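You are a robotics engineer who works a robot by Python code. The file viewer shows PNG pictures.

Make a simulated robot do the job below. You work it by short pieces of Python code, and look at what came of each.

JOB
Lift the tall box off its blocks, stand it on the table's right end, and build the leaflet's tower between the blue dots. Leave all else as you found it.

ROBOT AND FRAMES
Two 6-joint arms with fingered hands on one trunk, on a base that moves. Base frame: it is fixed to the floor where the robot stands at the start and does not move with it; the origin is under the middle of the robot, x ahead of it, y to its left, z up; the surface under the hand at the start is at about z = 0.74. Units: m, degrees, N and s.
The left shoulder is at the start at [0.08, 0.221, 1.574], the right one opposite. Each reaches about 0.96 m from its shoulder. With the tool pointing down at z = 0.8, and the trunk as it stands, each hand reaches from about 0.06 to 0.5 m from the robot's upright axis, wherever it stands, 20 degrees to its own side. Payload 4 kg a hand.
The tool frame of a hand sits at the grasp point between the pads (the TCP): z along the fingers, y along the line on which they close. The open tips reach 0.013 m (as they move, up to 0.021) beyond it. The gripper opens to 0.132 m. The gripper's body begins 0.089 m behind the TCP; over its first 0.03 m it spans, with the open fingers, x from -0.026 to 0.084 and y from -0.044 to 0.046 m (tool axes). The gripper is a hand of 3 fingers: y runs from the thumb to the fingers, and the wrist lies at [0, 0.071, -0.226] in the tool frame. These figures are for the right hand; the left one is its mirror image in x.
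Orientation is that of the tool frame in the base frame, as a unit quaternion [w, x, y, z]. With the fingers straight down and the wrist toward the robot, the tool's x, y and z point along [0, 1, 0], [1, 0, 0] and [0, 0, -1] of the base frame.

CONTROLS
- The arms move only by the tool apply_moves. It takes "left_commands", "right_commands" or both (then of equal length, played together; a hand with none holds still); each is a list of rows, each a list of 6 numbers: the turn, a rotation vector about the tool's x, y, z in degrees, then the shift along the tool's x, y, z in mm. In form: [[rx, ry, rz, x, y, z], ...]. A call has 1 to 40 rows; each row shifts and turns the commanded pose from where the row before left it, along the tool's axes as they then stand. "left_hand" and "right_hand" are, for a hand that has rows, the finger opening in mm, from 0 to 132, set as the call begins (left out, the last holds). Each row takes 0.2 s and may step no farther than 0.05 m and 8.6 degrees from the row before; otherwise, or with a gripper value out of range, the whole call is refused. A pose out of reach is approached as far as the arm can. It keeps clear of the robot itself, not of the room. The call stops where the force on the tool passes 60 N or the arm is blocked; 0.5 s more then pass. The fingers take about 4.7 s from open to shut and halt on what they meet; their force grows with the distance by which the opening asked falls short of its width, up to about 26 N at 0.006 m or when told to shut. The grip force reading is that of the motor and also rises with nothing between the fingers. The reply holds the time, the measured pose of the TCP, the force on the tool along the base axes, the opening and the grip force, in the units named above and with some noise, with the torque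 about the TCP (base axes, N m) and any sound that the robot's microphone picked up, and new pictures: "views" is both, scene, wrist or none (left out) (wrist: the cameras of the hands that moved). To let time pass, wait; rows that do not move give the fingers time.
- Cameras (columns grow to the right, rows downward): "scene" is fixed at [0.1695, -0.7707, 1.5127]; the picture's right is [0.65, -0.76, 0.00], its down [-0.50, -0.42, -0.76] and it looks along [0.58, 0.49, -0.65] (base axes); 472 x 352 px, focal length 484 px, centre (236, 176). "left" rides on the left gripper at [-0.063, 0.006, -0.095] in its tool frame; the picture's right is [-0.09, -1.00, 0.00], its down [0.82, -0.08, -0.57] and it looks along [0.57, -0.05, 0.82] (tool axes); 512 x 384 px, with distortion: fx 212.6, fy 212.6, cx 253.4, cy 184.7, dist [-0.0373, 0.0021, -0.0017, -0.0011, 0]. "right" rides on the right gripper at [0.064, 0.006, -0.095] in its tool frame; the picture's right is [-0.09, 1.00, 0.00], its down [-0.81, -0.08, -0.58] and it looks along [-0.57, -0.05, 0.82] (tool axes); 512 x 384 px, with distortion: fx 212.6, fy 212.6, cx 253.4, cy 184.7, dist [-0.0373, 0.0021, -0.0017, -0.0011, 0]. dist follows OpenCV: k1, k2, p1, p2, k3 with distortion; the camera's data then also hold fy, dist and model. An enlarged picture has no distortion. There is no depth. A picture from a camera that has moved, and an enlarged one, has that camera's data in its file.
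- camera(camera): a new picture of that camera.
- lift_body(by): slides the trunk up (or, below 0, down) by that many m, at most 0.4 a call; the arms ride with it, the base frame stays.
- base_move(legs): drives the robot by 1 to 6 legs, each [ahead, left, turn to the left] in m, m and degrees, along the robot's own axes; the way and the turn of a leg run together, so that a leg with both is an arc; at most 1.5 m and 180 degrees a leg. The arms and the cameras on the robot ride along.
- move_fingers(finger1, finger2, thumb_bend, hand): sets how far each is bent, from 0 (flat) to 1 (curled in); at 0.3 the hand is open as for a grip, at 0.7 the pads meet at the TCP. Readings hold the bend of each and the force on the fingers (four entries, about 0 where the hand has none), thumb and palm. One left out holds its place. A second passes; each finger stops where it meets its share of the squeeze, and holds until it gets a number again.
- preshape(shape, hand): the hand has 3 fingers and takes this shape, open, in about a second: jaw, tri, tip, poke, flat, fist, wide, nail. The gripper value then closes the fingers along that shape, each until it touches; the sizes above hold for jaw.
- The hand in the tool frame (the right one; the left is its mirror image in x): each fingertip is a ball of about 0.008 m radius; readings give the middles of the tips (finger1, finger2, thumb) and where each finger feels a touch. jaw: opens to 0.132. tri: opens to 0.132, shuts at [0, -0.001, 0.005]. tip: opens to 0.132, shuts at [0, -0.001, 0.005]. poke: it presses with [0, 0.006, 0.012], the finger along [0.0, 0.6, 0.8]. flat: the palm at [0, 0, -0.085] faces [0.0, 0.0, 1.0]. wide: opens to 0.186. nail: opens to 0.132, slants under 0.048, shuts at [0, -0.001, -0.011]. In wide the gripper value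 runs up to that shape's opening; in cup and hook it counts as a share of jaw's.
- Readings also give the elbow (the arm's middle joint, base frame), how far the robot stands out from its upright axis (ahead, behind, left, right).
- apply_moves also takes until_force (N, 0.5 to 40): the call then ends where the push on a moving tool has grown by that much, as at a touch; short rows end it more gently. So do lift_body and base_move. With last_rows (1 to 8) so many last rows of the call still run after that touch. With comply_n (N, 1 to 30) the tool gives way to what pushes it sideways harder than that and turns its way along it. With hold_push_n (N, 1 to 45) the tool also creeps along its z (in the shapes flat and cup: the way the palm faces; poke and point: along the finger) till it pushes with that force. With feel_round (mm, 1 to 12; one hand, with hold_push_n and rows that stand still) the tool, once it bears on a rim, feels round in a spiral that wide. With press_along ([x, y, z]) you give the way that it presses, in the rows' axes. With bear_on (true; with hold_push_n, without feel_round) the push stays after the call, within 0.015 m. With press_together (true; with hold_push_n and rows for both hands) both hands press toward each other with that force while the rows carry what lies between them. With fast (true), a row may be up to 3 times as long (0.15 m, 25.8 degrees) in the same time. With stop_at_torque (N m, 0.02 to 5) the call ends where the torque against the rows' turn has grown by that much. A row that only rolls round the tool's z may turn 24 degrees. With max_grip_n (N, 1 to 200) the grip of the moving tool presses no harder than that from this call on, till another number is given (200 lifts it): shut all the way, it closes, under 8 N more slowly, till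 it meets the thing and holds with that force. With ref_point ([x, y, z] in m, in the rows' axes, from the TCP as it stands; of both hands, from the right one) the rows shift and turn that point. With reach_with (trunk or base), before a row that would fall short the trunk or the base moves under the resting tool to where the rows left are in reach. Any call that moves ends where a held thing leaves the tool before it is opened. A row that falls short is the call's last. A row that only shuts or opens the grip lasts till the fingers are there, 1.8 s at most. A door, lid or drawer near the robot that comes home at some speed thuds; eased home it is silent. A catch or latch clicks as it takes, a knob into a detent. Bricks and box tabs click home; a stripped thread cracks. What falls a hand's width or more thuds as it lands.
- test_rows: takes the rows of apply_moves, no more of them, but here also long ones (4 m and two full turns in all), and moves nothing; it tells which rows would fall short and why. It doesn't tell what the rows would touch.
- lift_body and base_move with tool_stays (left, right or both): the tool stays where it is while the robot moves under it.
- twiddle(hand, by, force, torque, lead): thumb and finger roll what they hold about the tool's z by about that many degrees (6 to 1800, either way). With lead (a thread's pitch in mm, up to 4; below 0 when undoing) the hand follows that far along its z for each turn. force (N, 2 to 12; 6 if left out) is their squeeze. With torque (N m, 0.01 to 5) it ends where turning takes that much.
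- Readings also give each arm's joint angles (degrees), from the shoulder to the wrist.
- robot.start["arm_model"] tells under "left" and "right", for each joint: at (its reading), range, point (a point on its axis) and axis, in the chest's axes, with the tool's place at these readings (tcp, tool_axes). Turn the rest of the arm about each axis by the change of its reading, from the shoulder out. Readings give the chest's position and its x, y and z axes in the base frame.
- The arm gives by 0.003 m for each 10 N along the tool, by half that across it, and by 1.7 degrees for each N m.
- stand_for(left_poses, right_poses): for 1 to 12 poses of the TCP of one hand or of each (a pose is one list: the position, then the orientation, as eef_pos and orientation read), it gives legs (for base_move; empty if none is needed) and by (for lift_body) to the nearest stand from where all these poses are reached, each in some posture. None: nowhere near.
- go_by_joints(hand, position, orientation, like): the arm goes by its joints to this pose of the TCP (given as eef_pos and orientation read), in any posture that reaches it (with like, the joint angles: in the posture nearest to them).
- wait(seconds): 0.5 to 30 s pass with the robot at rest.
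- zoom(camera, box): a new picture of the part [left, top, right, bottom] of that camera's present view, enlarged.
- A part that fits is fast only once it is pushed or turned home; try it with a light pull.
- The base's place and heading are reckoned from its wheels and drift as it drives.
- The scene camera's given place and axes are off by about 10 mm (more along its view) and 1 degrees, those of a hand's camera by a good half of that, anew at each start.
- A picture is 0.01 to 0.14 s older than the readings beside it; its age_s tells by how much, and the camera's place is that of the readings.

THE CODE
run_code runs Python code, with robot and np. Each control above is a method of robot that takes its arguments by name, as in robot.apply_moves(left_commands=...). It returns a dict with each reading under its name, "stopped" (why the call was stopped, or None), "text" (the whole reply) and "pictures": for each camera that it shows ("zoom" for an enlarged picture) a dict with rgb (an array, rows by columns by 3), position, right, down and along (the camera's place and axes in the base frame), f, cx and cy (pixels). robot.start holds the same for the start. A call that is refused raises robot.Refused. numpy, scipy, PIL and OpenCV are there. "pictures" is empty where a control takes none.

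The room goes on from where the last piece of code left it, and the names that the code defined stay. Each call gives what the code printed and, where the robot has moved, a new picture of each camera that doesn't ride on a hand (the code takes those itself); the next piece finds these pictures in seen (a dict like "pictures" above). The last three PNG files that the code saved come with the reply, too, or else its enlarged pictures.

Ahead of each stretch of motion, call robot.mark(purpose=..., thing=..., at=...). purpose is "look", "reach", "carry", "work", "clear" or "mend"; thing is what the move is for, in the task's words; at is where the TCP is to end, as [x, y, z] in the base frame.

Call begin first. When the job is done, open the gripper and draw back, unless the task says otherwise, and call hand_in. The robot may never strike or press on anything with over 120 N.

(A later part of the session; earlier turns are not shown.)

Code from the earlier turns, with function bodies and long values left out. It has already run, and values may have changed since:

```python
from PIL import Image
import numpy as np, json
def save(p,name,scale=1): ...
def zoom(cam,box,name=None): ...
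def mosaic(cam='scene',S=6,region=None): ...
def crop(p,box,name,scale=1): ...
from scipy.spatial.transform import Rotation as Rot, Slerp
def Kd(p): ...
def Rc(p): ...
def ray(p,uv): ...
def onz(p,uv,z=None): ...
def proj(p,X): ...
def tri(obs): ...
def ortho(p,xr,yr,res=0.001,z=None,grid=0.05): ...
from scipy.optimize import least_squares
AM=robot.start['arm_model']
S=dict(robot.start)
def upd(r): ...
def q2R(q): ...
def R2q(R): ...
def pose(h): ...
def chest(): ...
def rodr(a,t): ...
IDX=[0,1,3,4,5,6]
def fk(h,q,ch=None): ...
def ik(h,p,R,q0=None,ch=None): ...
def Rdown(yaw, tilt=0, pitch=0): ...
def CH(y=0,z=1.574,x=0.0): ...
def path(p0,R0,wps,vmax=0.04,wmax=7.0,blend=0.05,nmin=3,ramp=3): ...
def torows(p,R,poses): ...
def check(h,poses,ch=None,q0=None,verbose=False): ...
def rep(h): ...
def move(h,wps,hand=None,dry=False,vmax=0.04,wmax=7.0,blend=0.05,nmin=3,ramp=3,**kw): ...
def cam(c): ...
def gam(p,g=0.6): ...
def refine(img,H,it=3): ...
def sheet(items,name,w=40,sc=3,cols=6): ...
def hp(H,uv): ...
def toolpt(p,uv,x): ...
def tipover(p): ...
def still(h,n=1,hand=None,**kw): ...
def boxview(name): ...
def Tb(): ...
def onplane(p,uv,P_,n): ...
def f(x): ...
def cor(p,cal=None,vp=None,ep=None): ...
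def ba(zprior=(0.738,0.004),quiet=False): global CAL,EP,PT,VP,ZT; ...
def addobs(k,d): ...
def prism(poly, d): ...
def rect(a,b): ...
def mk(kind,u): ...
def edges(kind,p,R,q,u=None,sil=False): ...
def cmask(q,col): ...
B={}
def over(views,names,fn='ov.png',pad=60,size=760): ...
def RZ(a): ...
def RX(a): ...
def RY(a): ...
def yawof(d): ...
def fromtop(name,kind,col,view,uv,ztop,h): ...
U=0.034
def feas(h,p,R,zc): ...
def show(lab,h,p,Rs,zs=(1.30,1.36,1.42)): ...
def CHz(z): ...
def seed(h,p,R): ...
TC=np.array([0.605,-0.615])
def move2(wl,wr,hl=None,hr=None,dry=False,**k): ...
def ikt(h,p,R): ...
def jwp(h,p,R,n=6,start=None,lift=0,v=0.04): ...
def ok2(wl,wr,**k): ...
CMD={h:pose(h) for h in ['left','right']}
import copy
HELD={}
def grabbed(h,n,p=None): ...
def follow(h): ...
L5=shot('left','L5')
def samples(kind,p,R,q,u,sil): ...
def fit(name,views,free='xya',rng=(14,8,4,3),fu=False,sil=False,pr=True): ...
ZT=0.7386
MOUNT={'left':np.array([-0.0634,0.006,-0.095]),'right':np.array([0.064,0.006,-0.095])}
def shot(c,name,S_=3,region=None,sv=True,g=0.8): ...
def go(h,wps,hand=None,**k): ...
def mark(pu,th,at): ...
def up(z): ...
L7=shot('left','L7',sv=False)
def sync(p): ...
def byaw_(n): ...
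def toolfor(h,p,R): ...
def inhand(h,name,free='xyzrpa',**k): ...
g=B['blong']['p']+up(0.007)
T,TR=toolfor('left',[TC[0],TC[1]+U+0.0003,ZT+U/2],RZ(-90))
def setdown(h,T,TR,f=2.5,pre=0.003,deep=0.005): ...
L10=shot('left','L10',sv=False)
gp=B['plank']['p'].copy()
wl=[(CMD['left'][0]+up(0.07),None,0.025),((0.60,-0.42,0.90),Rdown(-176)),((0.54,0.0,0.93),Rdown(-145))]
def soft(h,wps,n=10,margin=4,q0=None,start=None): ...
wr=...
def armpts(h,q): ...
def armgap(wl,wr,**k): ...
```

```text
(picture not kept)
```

```python
def both(wl,wr,hl=None,hr=None,dl=0,dr=0,dry=False,mingap=0.17,**k):
    pl=[CMD['left']]*dl+path(*CMD['left'],wl,**k);pr=[CMD['right']]*dr+path(*CMD['right'],wr,**k);n=max(len(pl),len(pr))
    pl+=[pl[-1]]*(n-len(pl));pr+=[pr[-1]]*(n-len(pr))
    a=dict(left_commands=torows(*CMD['left'],pl),right_commands=torows(*CMD['right'],pr))
    (e1,Ql),(e2,Qr)=check('left',pl),check('right',pr)
    gap=np.array([np.linalg.norm(armpts('left',x)[:,None]-armpts('right',y)[None],axis=-1).min() for x,y in zip(Ql,Qr)])
    t=robot.test_rows(**{k_:v[:40] for k_,v in a.items()})['text'];print(n,'rows gap',gap.min().round(3),gap.argmin(),'err',round(e1,1),round(e2,1),t.split('\n')[0])
    if dry:print(gap.round(2),Ql.min(0).round(0),Ql.max(0).round(0),Qr.min(0).round(0),Qr.max(0).round(0));return
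    assert n<=40 and gap.min()>mingap and 'every row is in reach' in t
    if hl is not None:a['left_hand']=hl
    if hr is not None:a['right_hand']=hr
    r=upd(robot.apply_moves(**a));CMD['left']=pl[-1];CMD['right']=pr[-1];rep('left');rep('right')
    for h in CMD:CMD[h]=pose(h)
    return r
CMD['right']=pose('right')
mark('reach','yellow plank',gp)
both(wl,wr,hl=44,hr=48,dr=5,blend=0.1,wmax=8)
A15=shot('right','A15');sync(A15)
for n in ['plank','purple','cyl','tri','bcube']:fit(n,['A15'],'xyza')
over(['A15'],['plank','purple','cyl','tri','bcube'])
```

```text
39 rows gap 0.229 38 err 0.0 0.0 every row is in reach
left t 101.9 pos [0.5383 0.0014 0.9281] err mm [-1.7  1.4 -1.9] deg [-0.2  0.4 -0. ] F [-0.6, 0.0, -0.3] open 0.0444 grip 0.1 ff [0.0, 0.0, 0.1, 0.0, 0.1, 0.0] stopped None
right t 101.9 pos [ 0.6644 -0.1969  0.8553] err mm [ 1.  -0.4 -0.8] deg [-0.2 -0.2 -0.2] F [1.0, -0.1, -0.2] open 0.0482 grip 0.1 ff [0.1, 0.0, 0.1, 0.0, 0.0, 0.0] stopped None
plank [ 0.6611 -0.1961  0.7805] ZYX [50.1  1.5  1.2] u 0.034 n [108] med 0.05 inl 0.98
purple [ 0.6707 -0.2248  0.7553] ZYX [92.6  0.   0. ] u 0.034 n [51] med 0.04 inl 1.0
cyl [ 0.6965 -0.1493  0.7728] ZYX [0.7 0.  0. ] u 0.034 n [102] med 0.01 inl 1.0
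tri [ 0.6184 -0.2106  0.7521] ZYX [119.5  -0.   90. ] u 0.034 n [55] med 0.02 inl 1.0
bcube [ 0.7224 -0.1864  0.754 ] ZYX [179.9   0.    0. ] u 0.034 n [85] med 0.18 inl 0.98
at 102 s; pictures: scene, A15.png, ov.png
```

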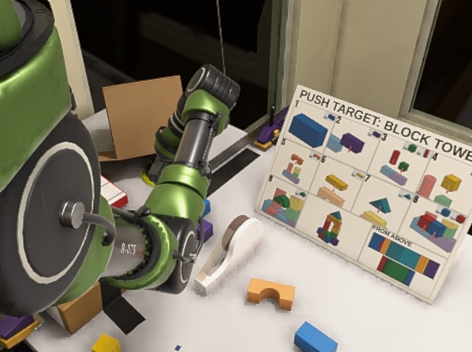

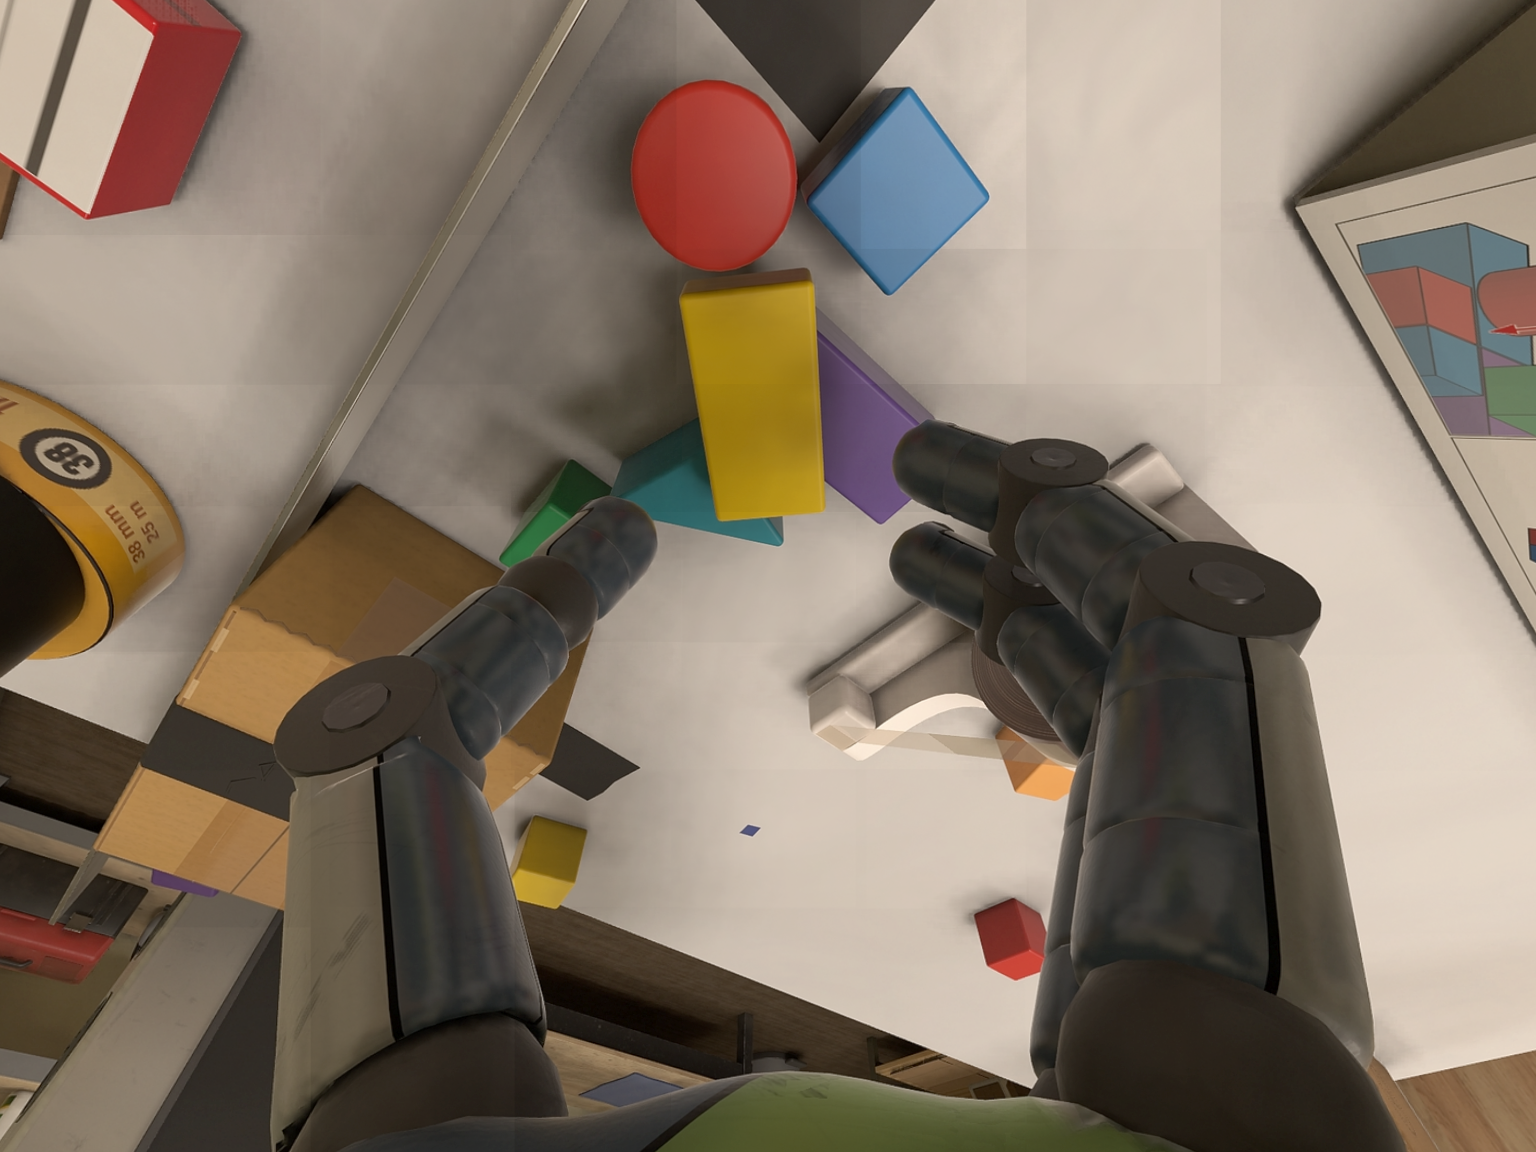

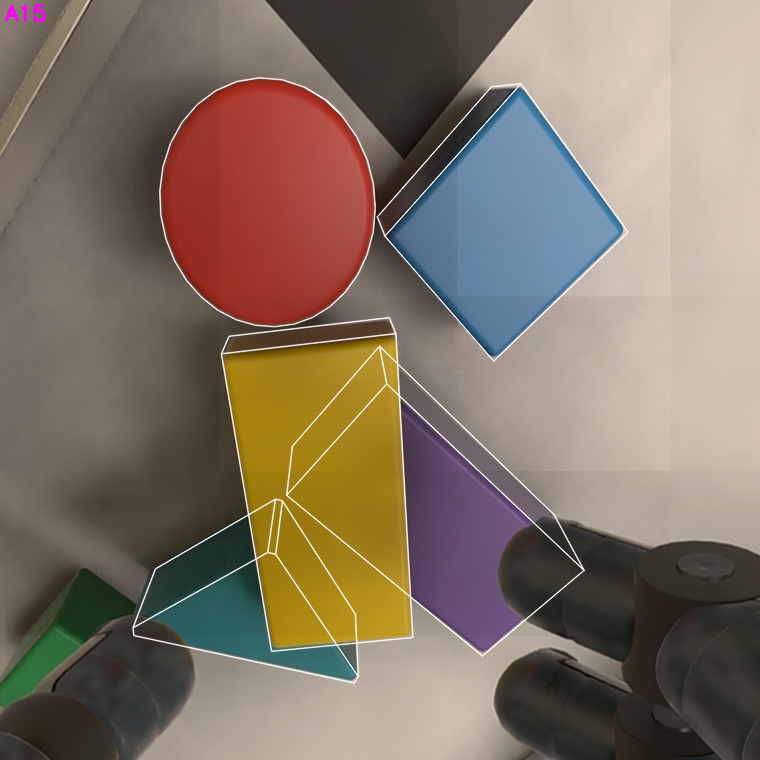

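```python
fit('tri',['A15','L1','M2','A8'],'xya');B['tri']['p'][2]=ZT+U/2;fit('tri',['A15','M2'],'xya')
B['plank']['R']=RZ(byaw_('plank'));g=B['plank']['p'].copy();g[2]=0.7872
go('right',[(g+up(0.02),Rdown(byaw_('plank')-90),0.02),(g,None,0.008)],hand=44,blend=0.01)
still('right',1,hand=0,max_grip_n=10);print(S['right_fingertips'],S['right_touch'])
grabbed('right','plank');A16=inhand('right','A16','xyza');over(['A16'],['plank'],size=500)
print(toolpt(L5,(522,455),-0.021),toolpt(L5,(333,577),-0.022),toolpt(L5,(468,458),-0.021),toolpt(L5,(240,590),-0.022),'thumb',toolpt(L5,(1170,712),-0.011),toolpt(L5,(1261,738),-0.011))
for n in ['tri','purple']:
    v=mk(B[n]['kind'],U)[0]@B[n]['R'].T+B[n]['p'];print(n,v[v[:,2]>0.76][:,:2])
```

```text
tri [ 0.6237 -0.2072  0.7521] ZYX [119.9  -0.   90. ] u 0.034 n [2, 94, 134, 87] med 0.49 inl 0.76
tri [ 0.6214 -0.2102  0.7556] ZYX [119.3  -0.   90. ] u 0.034 n [47, 134] med 0.32 inl 0.91
right t 103.8 pos [ 0.6611 -0.1959  0.7874] err mm [0.  0.2 0.2] deg [0.  0.3 0.1] F [0.2, -0.1, 4.0] open 0.0437 grip 0.1 ff [0.0, 3.6, 0.1, 0.1, 0.1, 0.0] stopped None
right t 105.0 pos [ 0.6629 -0.1958  0.7878] err mm [1.8 0.3 0.6] deg [-0.   0.1  0.1] F [0.4, -0.9, 3.4] open 0.0316 grip 9.6 ff [4.5, 6.4, 0.1, 0.0, 7.6, 0.1] stopped None
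[[0.012, 0.0231, 0.0048], [-0.0122, 0.0234, 0.0042], [0.0005, -0.0228, 0.0034]] [[0.0111, 0.0171, 0.0049], [-0.0111, 0.0208, 0.0094], [-0.0002, -0.0153, 0.0045]]
in hand [-1.4 -1.2  7.3] [180.    0.1   0.1]
plank [ 0.6627 -0.1973  0.7805] ZYX [52.1  0.   0. ] u 0.034 n [106] med 0.04 inl 0.98
in hand [-1.1  0.7  7.5] [179.9   0.1  -1.9]
[-0.021   0.0359 -0.0155] [-0.022   0.0448 -0.0468] [-0.021   0.0426 -0.0177] [-0.022   0.0518 -0.0498] thumb [-0.011  -0.0474 -0.0466] [-0.011  -0.0565 -0.0496]
tri [[ 0.6266 -0.2424]
 [ 0.5966 -0.1891]
 [ 0.5984 -0.1875]
 [ 0.6398 -0.1987]
 [ 0.6408 -0.2005]
 [ 0.6289 -0.2417]]
purple [[ 0.6862 -0.19  ]
 [ 0.6892 -0.258 ]
 [ 0.6522 -0.1916]
 [ 0.6553 -0.2595]]
at 105 s; pictures: scene, ov.png
```

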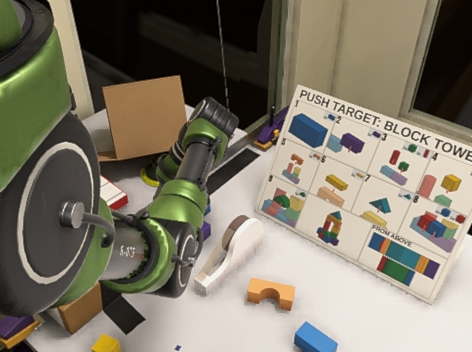

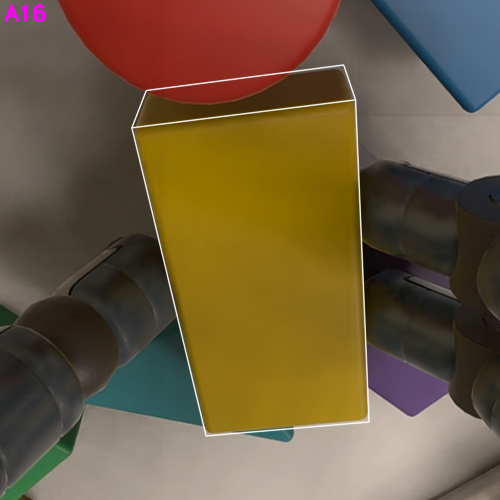

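```python
c0=CMD['right'][0].copy()
wr=[(c0+[-0.003,-0.004,0.03],None,0.012),(c0+[-0.02,-0.03,0.10],Rdown(-58,8),0.03),((0.62,-0.45,0.95),Rdown(-115)),((0.58,-0.75,1.02),Rdown(-160)),((0.50,-0.95,1.03),Rdown(-180))]
Gp=np.array([0.6715,-0.239,ZT+U-0.0115]);Rp=Rdown(-177.4,15);gpu=Gp-Rp[:,2]*0.0045
wl=[((0.63,-0.14,0.92),Rdown(-165,8)),(gpu+[0,-0.012,0.06],Rp,0.03)]
q,e=ikt('left',[0.604,-0.664,0.765],Rdown(-180.9,15));print(q,e)
mark('carry','yellow plank',[0.50,-0.95,1.03])
both(wl,wr,dl=12,blend=0.08,wmax=7.5)
L12=shot('left','L12');sync(L12)
for n in ['purple','cyl','tri','bcube']:fit(n,['L12'],'xyza')
over(['L12'],['purple','cyl','tri','bcube'])
A17=inhand('right','A17','xyza');over(['A17'],['plank','blong','rcube'],'c.png')
```

```text
[ -59.0179   43.5289    0.       35.7975  -34.8358  -50.6268 -100.7597] 1.2644913480211202e-12
29 rows gap 0.233 2 err 0.0 4.9 right hand would fall short: row 20 (row 20: joint 5 at its end (1 is at the shoulder); short by 0.021 m and 3.0 degrees; another posture of the arm reaches the last pose; with reach_with the robot looks for a place from which the rows are in reach)
Traceback (most recent call last):
  File "code58", line 8, in <module>
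    both(wl,wr,dl=12,blend=0.08,wmax=7.5)
    ~~~~^^^^^^^^^^^^^^^^^^^^^^^^^^^^^^^^^
  File "code56", line 10, in both
    assert n<=40 and gap.min()>mingap and 'every row is in reach' in t
           ^^^^^^^^^^^^^^^^^^^^^^^^^^^^^^^^^^^^^^^^^^^^^^^^^^^^^^^^^^^
AssertionError
at 105 s; pictures: scene
```

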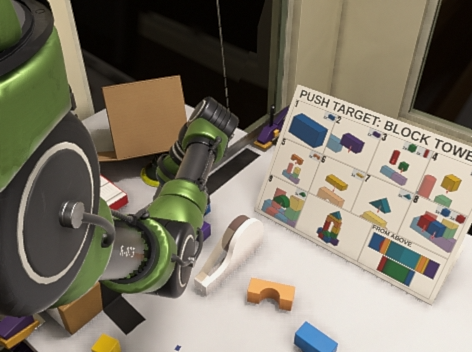

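```python
wr=[(c0+[-0.003,-0.004,0.03],None,0.012),(c0+[-0.02,-0.03,0.10],Rdown(-58,8),0.03),((0.62,-0.45,0.95),Rdown(-118,10)),((0.58,-0.75,1.02),Rdown(-168,8)),((0.52,-0.95,1.03),Rdown(-190,8))]
both(wl,wr,dl=12,blend=0.08,wmax=7.5)
L12=shot('left','L12',sv=False);sync(L12)
for n in ['purple','cyl','tri','bcube']:fit(n,['L12'],'xyza')
over(['L12'],['purple','cyl','tri','bcube'])
A17=inhand('right','A17','xyza');over(['A17'],['plank','blong','rcube'],'c.png')
```

```text
29 rows gap 0.233 2 err 0.0 0.0 every row is in reach
left t 112.1 pos [ 0.6739 -0.2486  0.8265] err mm [2.5 1.2 1.1] deg [ 0.1 -0.4  0.2] F [1.0, 0.8, 0.2] open 0.0444 grip 0.0 ff [0.0, 0.0, 0.0, 0.0, 0.0, 0.0] stopped None
right t 112.1 pos [ 0.5184 -0.951   1.0266] err mm [-1.6 -1.  -3.4] deg [0.1 0.1 0.4] F [-0.5, 0.0, -0.6] open 0.0308 grip 10.0 ff [4.4, 4.4, 0.0, 0.0, 8.9, 0.1] stopped None
purple [ 0.6683 -0.2232  0.7562] ZYX [93.8  0.   0. ] u 0.034 n [104] med 0.04 inl 0.99
cyl [ 0.6965 -0.1493  0.7728] ZYX [0.7 0.  0. ] u 0.034 n [0] med 0.0 inl 1.0
tri [ 0.6185 -0.2117  0.7501] ZYX [120.   0.  90.] u 0.034 n [55] med 0.11 inl 0.95
bcube [ 0.7256 -0.1883  0.755 ] ZYX [-179.6    0.     0. ] u 0.034 n [49] med 0.04 inl 0.96
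plank [ 0.5187 -0.9496  1.0189] ZYX [-98.1  -8.   -0.4] u 0.034 n [135] med 0.01 inl 1.0
in hand [-1.3 -0.2  7.7] [179.9   0.1  -1.5]
at 112 s; pictures: scene, ov.png, c.png
```

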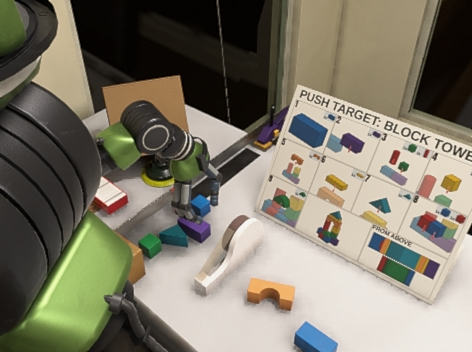

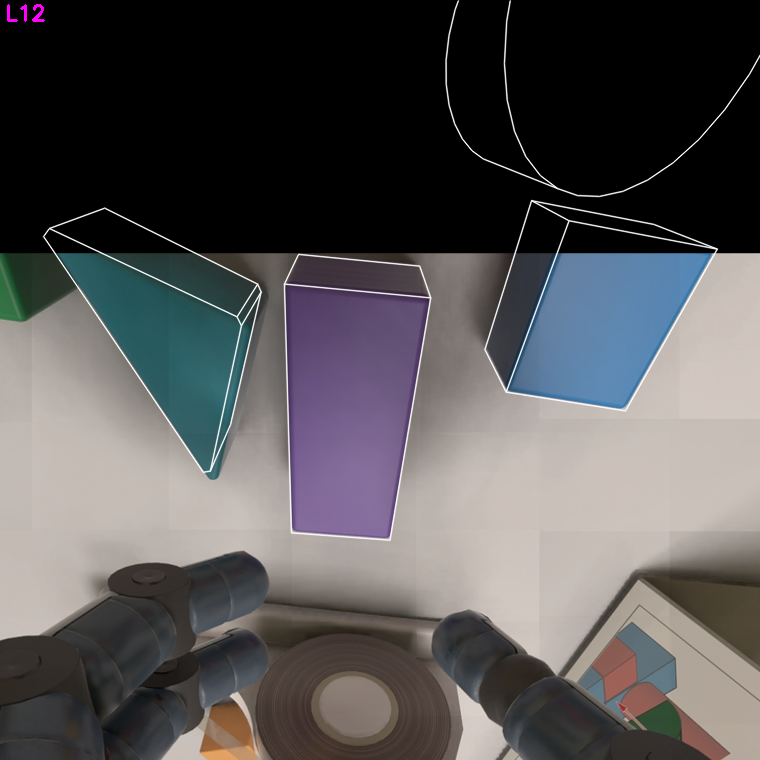

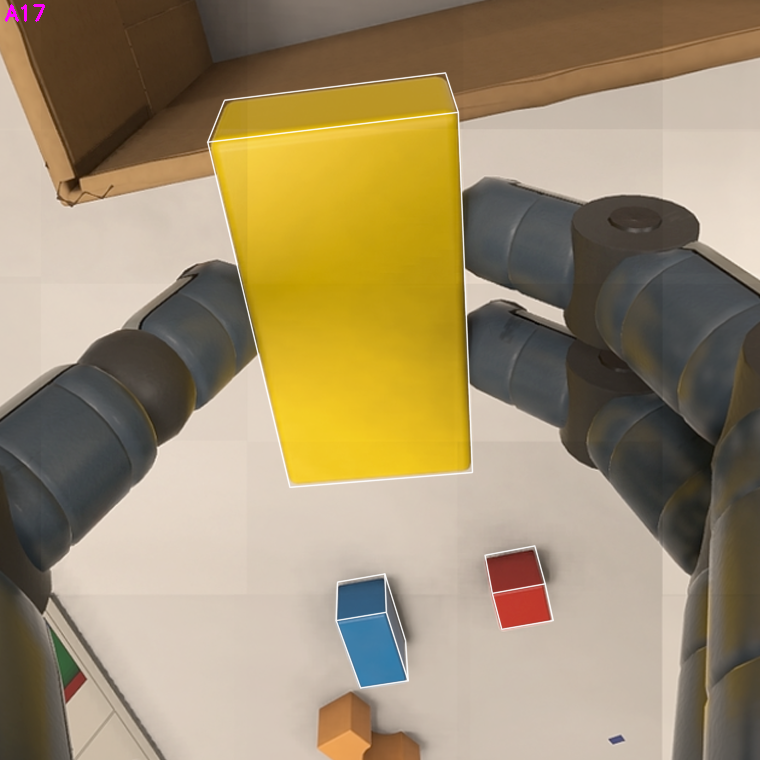

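```python
ax=-B['purple']['R'][:,0];Rp=Rdown(byaw_('purple')+90,15)
Gp=B['purple']['p']+ax*0.0155;Gp[2]=ZT+U-0.011;gpu=Gp-Rp[:,2]*0.0045+[0.0008,0,0]
mark('reach','long purple block',gpu)
go('left',[(gpu+ax*0.016+up(0.001),Rp,0.016),(gpu,None,0.006)],hand=41,blend=0.008)
still('left',1,hand=0,max_grip_n=12);print(S['left_fingertips'],S['left_touch'])
grabbed('left','purple');L13=inhand('left','L13','xyza');over(['L13'],['purple','tri'],size=600)
```

```text
left t 114.4 pos [ 0.6693 -0.2372  0.7664] err mm [-0.8  0.3  0.5] deg [ 0.1 -0.1 -0.1] F [0.4, -0.5, -0.1] open 0.0416 grip 0.1 ff [0.0, 0.0, 0.0, 0.0, 0.0, 0.1] stopped None
left t 115.7 pos [ 0.6695 -0.2372  0.7665] err mm [-0.6  0.3  0.6] deg [ 0.1 -0.1 -0.1] F [-0.2, 1.0, -0.2] open 0.0318 grip 11.6 ff [5.5, 5.5, 0.0, 0.1, 11.0, 0.0] stopped None
[[-0.0115, 0.0231, 0.0051], [0.0123, 0.0232, 0.0047], [0.0002, -0.0229, 0.003]] [[-0.0122, 0.0177, 0.0051], [0.011, 0.0173, 0.0049], [0.0003, -0.0155, 0.0031]]
in hand [-16.2   0.2   6.4] [-179.9   14.9  179.9]
purple [ 0.6684 -0.223   0.7573] ZYX [94.3  0.   0. ] u 0.034 n [126] med 0.33 inl 0.87
in hand [-16.4   0.7   4.7] [179.9  14.9 179.4]
at 116 s; pictures: scene, ov.png
```

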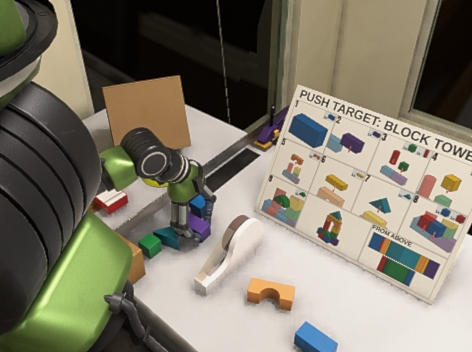

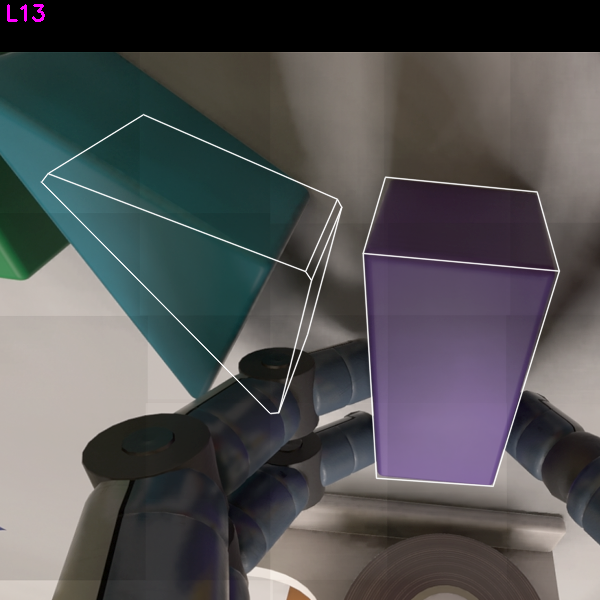

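```python
B['blong']['p']=np.array([0.6058,-0.582,ZT+U/2]);ax=B['blong']['R'][:,0]
T,TR=toolfor('left',B['blong']['p']+ax*(2*U+0.006),RZ(byaw_('blong')+180));c0=CMD['left'][0].copy()
mark('carry','long purple block',T)
go('left',[(c0+[0,-0.002,0.04],None,0.02),(c0+[-0.005,-0.01,0.145],None,0.03),((0.635,-0.46,0.91),),(T+[0,-0.002,0.085],TR),(T+up(0.012),TR,0.018)],blend=0.05)
L14=inhand('left','L14','xyzrpa');fit('blong',['L14'],'xyza');over(['L14'],['purple','blong'],size=600)
A18=shot('right','A18',S_=6,region=(190,170,330,290),sv=False);over(['A18'],['purple','blong'],'c.png',size=600)
```

```text
left t 120.9 pos [ 0.6036 -0.673   0.7779] err mm [-1.3 -2.3  1.5] deg [-0.2  0.   0.3] F [0.6, 0.3, -0.6] open 0.0317 grip 11.6 ff [5.2, 5.4, 0.0, 0.0, 10.7, 0.0] stopped None
purple [ 0.6038 -0.6577  0.7685] ZYX [89.4  0.9 -0.8] u 0.034 n [133] med 0.22 inl 0.98
in hand [-16.4   0.2   5.1] [179.1  14.1 179.4]
blong [ 0.6057 -0.5808  0.7564] ZYX [-90.8   0.    0. ] u 0.034 n [29] med 0.01 inl 1.0
at 121 s; pictures: scene, ov.png, c.png
```

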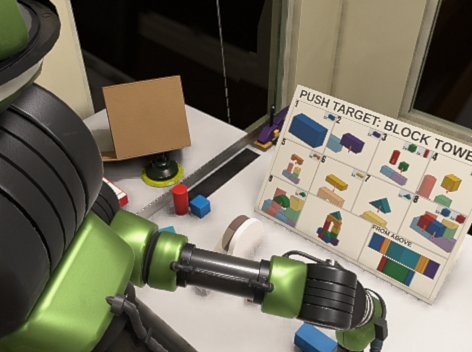

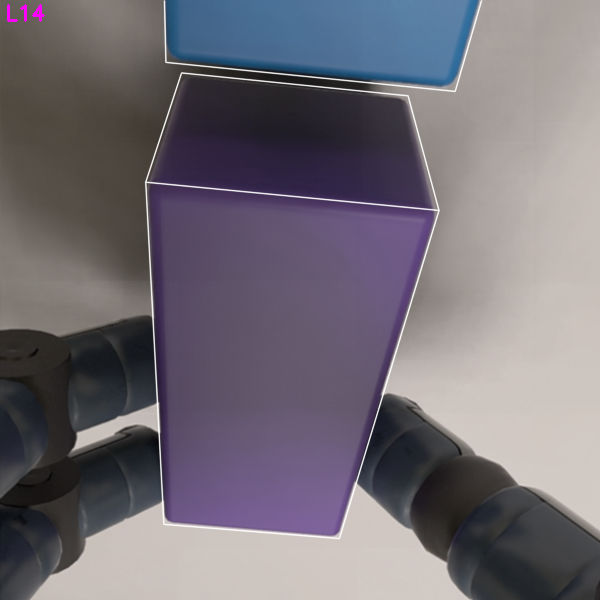

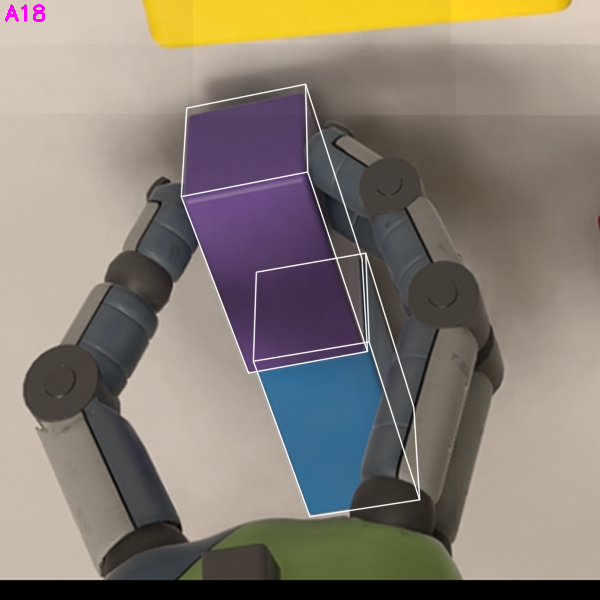

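```python
ax=B['blong']['R'][:,0];tgt=np.array([0.6057,-0.5813,ZT+U/2])+ax*(2*U+0.0007)
T=CMD['left'][0]+tgt-B['purple']['p'];TR=RZ(89.2-byaw_('purple'))@CMD['left'][1]
setdown('left',T,TR)
follow('left');B['purple']['R']=RZ(byaw_('purple'))
mark('clear','long purple block',CMD['left'][0]+up(0.06));still('left',1,hand=46)
L15=shot('left','L15',sv=False);sync(L15);fit('purple',['L15'],'xyza');fit('blong',['L15'],'xya')
A19=shot('right','A19',S_=6,region=(190,170,330,290),sv=False)
M5=shot('scene','M5',S_=6,sv=False)
fit('purple',['A19','L15'],'xyza');fit('blong',['A19','L15','M5','A17'],'xyza')
over(['L15','A19'],['purple','blong'],size=600)
zs=(1.33,)
show('gcube','left',(0.567,-0.188,0.762),[(-90,0),(-90,10),(-90,15),(90,)],zs)
show('gcubeP','left',(0.605,-0.647,0.796),[(-181,10),(-181,15),(89,)],zs)
```

```text
left t 122.8 pos [ 0.6046 -0.6636  0.7663] err mm [-0.   0.9  6.6] deg [ 0.   0.1 -0.3] F [0.2, -1.0, 1.5] open 0.0317 grip 12.1 ff [5.6, 5.5, 0.1, 0.0, 11.4, 0.0] stopped stopped in row 7 (left hand): the force on the tool changed by as much as was asked; the commanded pose now lies on the row's line, as far along as the tool got
left t 124.0 pos [ 0.6048 -0.6638  0.7661] err mm [ 0.2 -0.2 -0.2] deg [-0.  -0.2  0. ] F [0.0, -0.5, -0.8] open 0.046 grip 0.1 ff [0.0, 0.0, 0.0, 0.0, 0.1, 0.0] stopped None
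purple [ 0.6058 -0.6494  0.7571] ZYX [88.7  0.   0. ] u 0.034 n [100] med 0.03 inl 1.0
blong [ 0.6063 -0.5806  0.7564] ZYX [-91.   0.   0.] u 0.034 n [41] med 0.21 inl 0.77
purple [ 0.6057 -0.6486  0.7574] ZYX [88.6  0.   0. ] u 0.034 n [168, 102] med 0.27 inl 0.98
blong [ 0.6061 -0.5802  0.757 ] ZYX [-90.8   0.    0. ] u 0.034 n [83, 41, 66, 203] med 0.34 inl 0.93
gcube   l (-90, 0)       | ----  100 -115  -76
gcube   l (-90, 10)      | ok--  105 -110  -69
gcube   l (-90, 15)      | ok--  107 -107  -64
gcube   l (90,)          | okok  107  -96  102
gcubeP  l (-181, 10)     | okok   48  -61 -109
gcubeP  l (-181, 15)     | okok   54  -59 -109
gcubeP  l (89,)          | okok   40  -56  130
at 124 s; pictures: scene, ov.png
```

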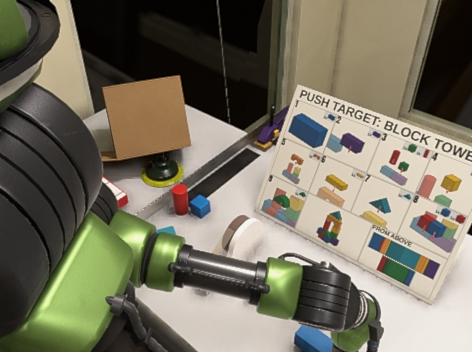

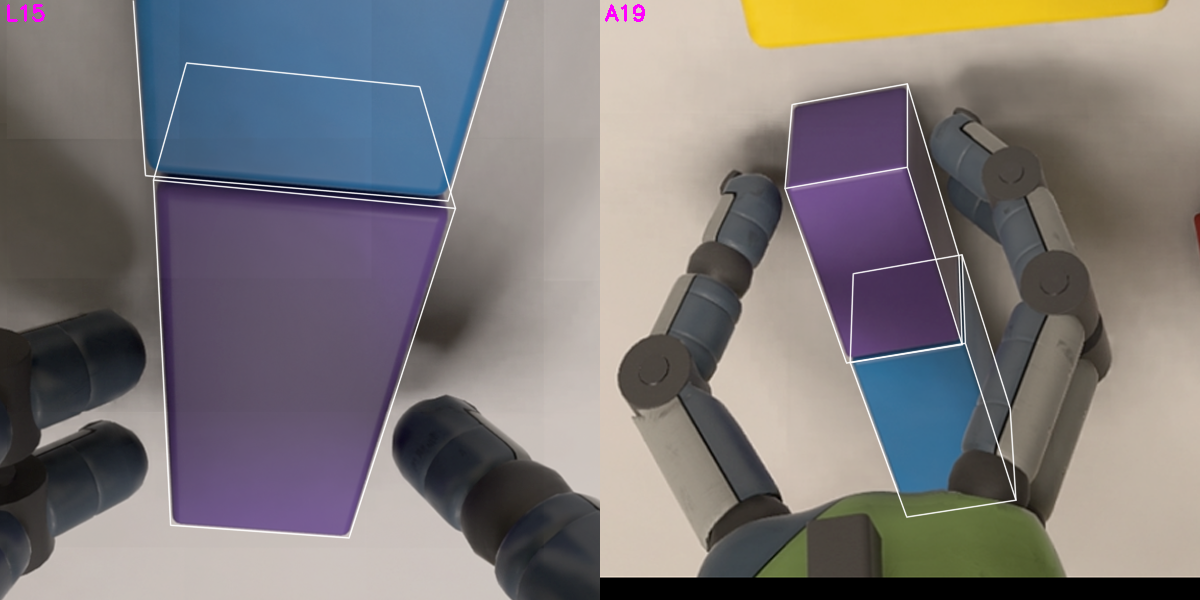

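```python
ZT=0.7398
TC3=(B['purple']['p']+B['blong']['p'])/2;TC3[1]-=0.0004;TC3[2]=ZT;TY=-91.0;AX=RZ(TY)[:,0];print(TC3)
for n in ['gcube','ycube','bcube','arch','tri','half','rcube','blong','purple']:B[n]['p'][2]=ZT+U/2
B['cyl']['p'][2]=ZT+U
c0=CMD['left'][0].copy();g=B['gcube']['p']+up(0.008)
mark('reach','green cube',g)
go('left',[(c0+up(0.06),None,0.025),((0.60,-0.50,0.90),Rdown(-150,17)),((0.58,-0.28,0.89),Rdown(-105,24)),(g+up(0.052),Rdown(-89,16),0.025)],hand=48,blend=0.08)
L16=shot('left','L16',S_=3);sync(L16);fit('gcube',['L16'],'xyza',rng=(24,14,8,4,3));over(['L16'],['gcube','tri','cyl'],size=600)
```

```text
[ 0.6059 -0.6148  0.7398]
left t 128.6 pos [ 0.569  -0.1879  0.8171] err mm [-0.1  0.8  0.3] deg [-0.2  0.1 -0.3] F [-0.1, -0.2, 0.8] open 0.0478 grip 0.0 ff [0.0, 0.0, 0.1, 0.0, 0.0, 0.0] stopped None
gcube [ 0.572  -0.1882  0.7557] ZYX [-178.9    0.     0. ] u 0.034 n [86] med 0.26 inl 0.98
at 129 s; pictures: scene, L16.png, ov.png
```

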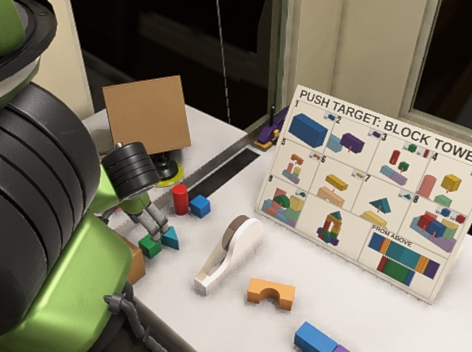

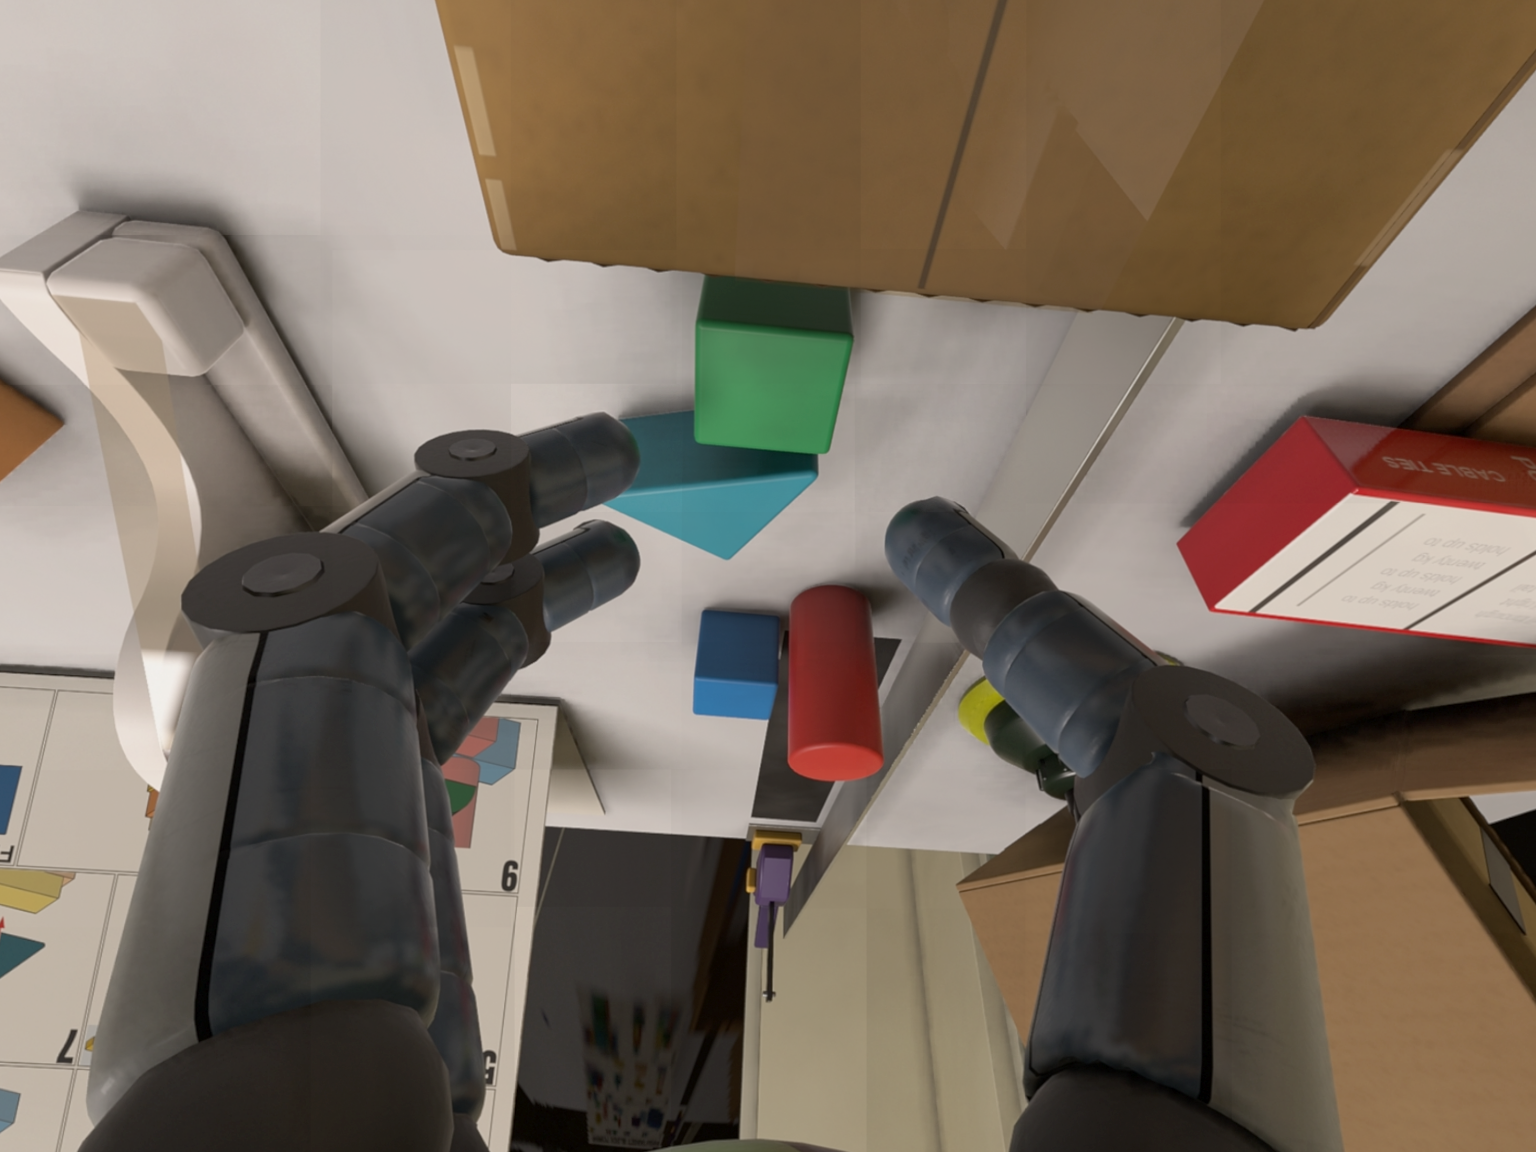

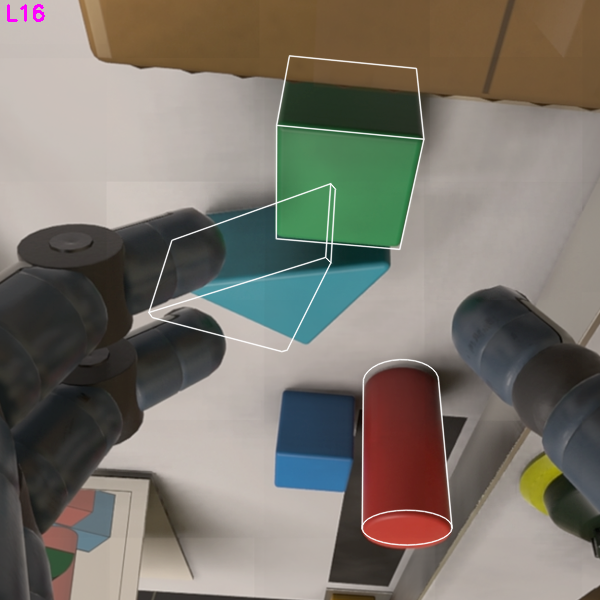

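```python
B['gcube']['p'][2]=ZT+U/2;fit('gcube',['L16'],'xya')
def gripat(h,n,R,dz=0.002,hand=44,force=10,via=None,free='xyza'):
    g=B[n]['p']+up(dz)-R[:,2]*0.0045
    go(h,(via or [])+[(g+up(0.015),R,0.018),(g,None,0.01)],hand=hand,blend=0.012)
    still(h,1,hand=0,max_grip_n=force);print(S[h+'_fingertips'],S.get(h+'_touch'))
    grabbed(h,n);return inhand(h,'G_'+n,free)
gripat('left','gcube',Rdown(byaw_('gcube')+90,10))
assert 0.028<S['left_opening']<0.036
tgt=TC3+AX*0.9*U+up(1.5*U);T,TR=toolfor('left',tgt,RZ(TY+180));c0=CMD['left'][0].copy();print(T,yawof(TR[:,1]))
mark('carry','green cube',T)
go('left',[(c0+[0,0,0.045],Rdown(-89,15),0.02),((0.578,-0.23,0.885),Rdown(-100,25),0.03),((0.595,-0.48,0.90),Rdown(-155,16)),(T+up(0.06),TR),(T+up(0.012),TR,0.018)],blend=0.05)
L17=inhand('left','L17','xyzrpa');over(['L17'],['gcube','purple','blong'],size=700)
A20=shot('right','A20',S_=6,region=(190,170,330,290),sv=False);over(['A20'],['gcube','purple','blong'],'c.png',size=600)
```

```text
gcube [ 0.5711 -0.1882  0.7568] ZYX [-179.3    0.     0. ] u 0.034 n [72] med 0.04 inl 0.95
left t 130.5 pos [ 0.5704 -0.1875  0.7635] err mm [0.1 0.7 0.3] deg [0.  0.  0.4] F [-0.4, -0.3, 0.4] open 0.0423 grip 0.0 ff [0.0, 0.0, 0.0, 0.0, 0.0, 0.1] stopped None
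left t 131.9 pos [ 0.5703 -0.1874  0.7633] err mm [0.  0.8 0.1] deg [0.  0.  0.4] F [-0.3, -0.4, -0.2] open 0.0303 grip 10.1 ff [4.8, 4.6, 0.0, 0.0, 9.3, 0.0] stopped None
[[-0.0122, 0.0227, 0.0051], [0.0124, 0.0229, 0.0055], [0.0, -0.0225, 0.0042]] [[-0.0111, 0.0162, 0.0045], [0.0121, 0.0181, 0.0049], [0.0004, -0.0177, 0.0048]]
in hand [-0.4  0.8  6.5] [-179.9   10.  -179.6]
gcube [ 0.5721 -0.1868  0.757 ] ZYX [179.8   0.    0. ] u 0.034 n [43] med 0.05 inl 1.0
in hand [-0.1 -0.1  5.8] [-179.7   10.  -178.6]
[ 0.6053 -0.6445  0.7965] -179.61218327293125
left t 136.9 pos [ 0.6025 -0.6473  0.808 ] err mm [-2.8 -2.8 -0.5] deg [0.2 0.1 0. ] F [0.0, 0.3, -1.3] open 0.0304 grip 10.0 ff [4.5, 4.6, 0.0, 0.1, 9.1, 0.0] stopped None
gcube [ 0.603  -0.6483  0.8017] ZYX [89.3 -1.2 -0.7] u 0.034 n [116] med 0.06 inl 0.98
in hand [ 0.2 -0.2  6.1] [ 179.4   11.  -178.8]
at 137 s; pictures: scene, ov.png, c.png
```

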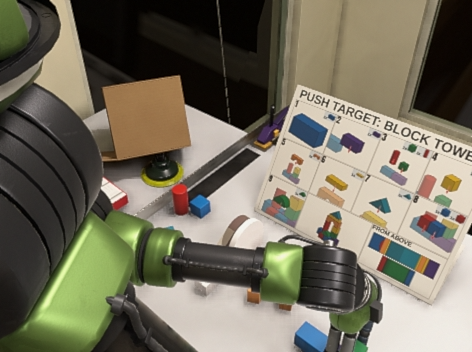

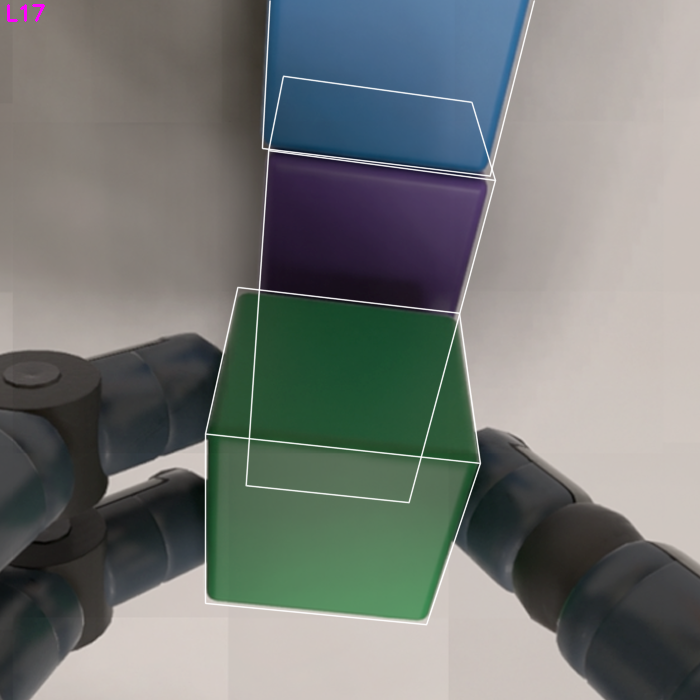

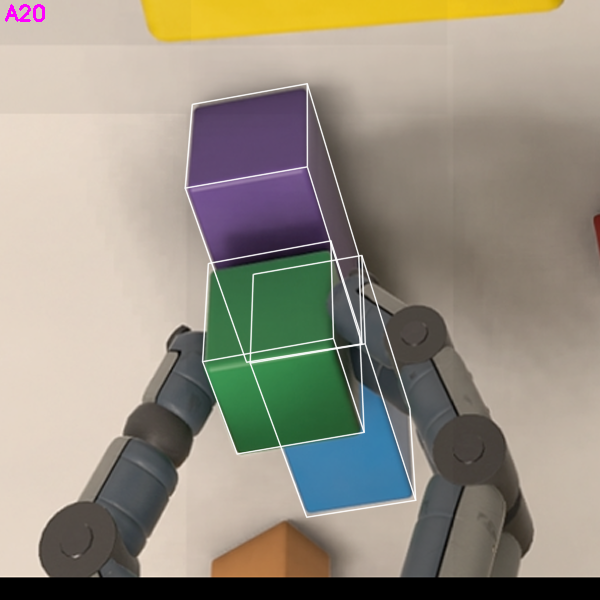

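```python
def offs(view,names):
    D=[]
    for n in names:
        b=copy.deepcopy(B[n]);fit(n,[view],'xy',pr=False);D.append(B[n]['p']-b['p']);B[n]=b
    print('offs mm',(np.array(D)*1000).round(1).tolist());return np.mean(D,0)
def place(h,tgt,yaw,thing,op=46,f=2.5):
    n=HELD[h][0];Q=RZ(((yaw-byaw_(n)+45)%90-45) if yaw is not None else 0)
    T=tgt+Q@(CMD[h][0]-B[n]['p']);print('shift mm',((T-CMD[h][0])*1000).round(1))
    setdown(h,T,Q@CMD[h][1],f=f);follow(h);B[n]['R']=RZ(byaw_(n));print('z err mm',round((B[n]['p'][2]-tgt[2])*1000,1))
    assert abs(B[n]['p'][2]-tgt[2])<0.004
    mark('clear',thing,CMD[h][0]+up(0.06));still(h,1,hand=op)
    p=shot(h,'P_'+n,sv=False);sync(p);fit(n,['P_'+n],'xyza' if yaw is not None else 'xyz');return p
o=offs('L17',['purple','blong'])
place('left',tgt+o,TY,'green cube')
B['gcube']['p']-=offs('P_gcube',['purple','blong']);print('left over mm',(B['gcube']['p']-tgt)*1000)
A21=shot('right','A21',S_=6,region=(190,170,330,290),sv=False);over(['P_gcube','A21'],['gcube','purple','blong'],'c.png',size=500)
fit('cyl',['L16','A15'],'xy');g=B['cyl']['p']+up(0.02);c0=CMD['left'][0].copy()
mark('reach','red cylinder',g)
go('left',[(c0+up(0.06),None,0.025),((0.63,-0.48,0.90),Rdown(-174,5)),((0.68,-0.26,0.90),Rdown(-160)),(g+up(0.06),Rdown(-155),0.025)],hand=50,blend=0.08)
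L18=shot('left','L18',sv=False);sync(L18);fit('cyl',['L18'],'xyz');over(['L18'],['cyl','bcube'],size=500)
```

```text
offs mm [[-0.3, 0.9, 0.0], [-0.4, -0.1, 0.0]]
shift mm [  2.    3.3 -10.9]
left t 138.9 pos [ 0.6046 -0.6439  0.797 ] err mm [-0.2 -0.1  5.2] deg [-0.  -0.   0.3] F [0.3, 1.0, 0.9] open 0.0304 grip 9.4 ff [5.2, 4.7, 0.1, 0.1, 9.9, 0.0] stopped stopped in row 8 (left hand): the force on the tool changed by as much as was asked; the commanded pose now lies on the row's line, as far along as the tool got
z err mm 0.2
left t 140.1 pos [ 0.6064 -0.6421  0.7956] err mm [ 1.8  1.8 -1.4] deg [0. 0. 0.] F [-0.7, 0.3, 0.4] open 0.0453 grip 0.0 ff [0.1, 0.0, 0.0, 0.1, 0.0, 0.0] stopped None
gcube [ 0.606  -0.6436  0.7902] ZYX [88.8  0.   0. ] u 0.034 n [102] med 0.01 inl 1.0
offs mm [[0.3, 1.7, 0.0], [0.2, 0.8, 0.0]]
left over mm [ 0.3155  0.5349 -0.5796]
cyl [ 0.6965 -0.1493  0.7738] ZYX [0.7 0.  0. ] u 0.034 n [83, 102] med 0.0 inl 0.96
left t 144.5 pos [ 0.6995 -0.151   0.855 ] err mm [ 3.  -1.7  1.2] deg [-0.2  0.1 -0.7] F [-0.3, 0.1, 0.3] open 0.0493 grip 0.1 ff [0.0, 0.1, 0.0, 0.1, 0.0, 0.0] stopped None
cyl [ 0.6999 -0.1519  0.7731] ZYX [0.7 0.  0. ] u 0.034 n [93] med 0.07 inl 0.94
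at 145 s; pictures: scene, c.png, ov.png
```

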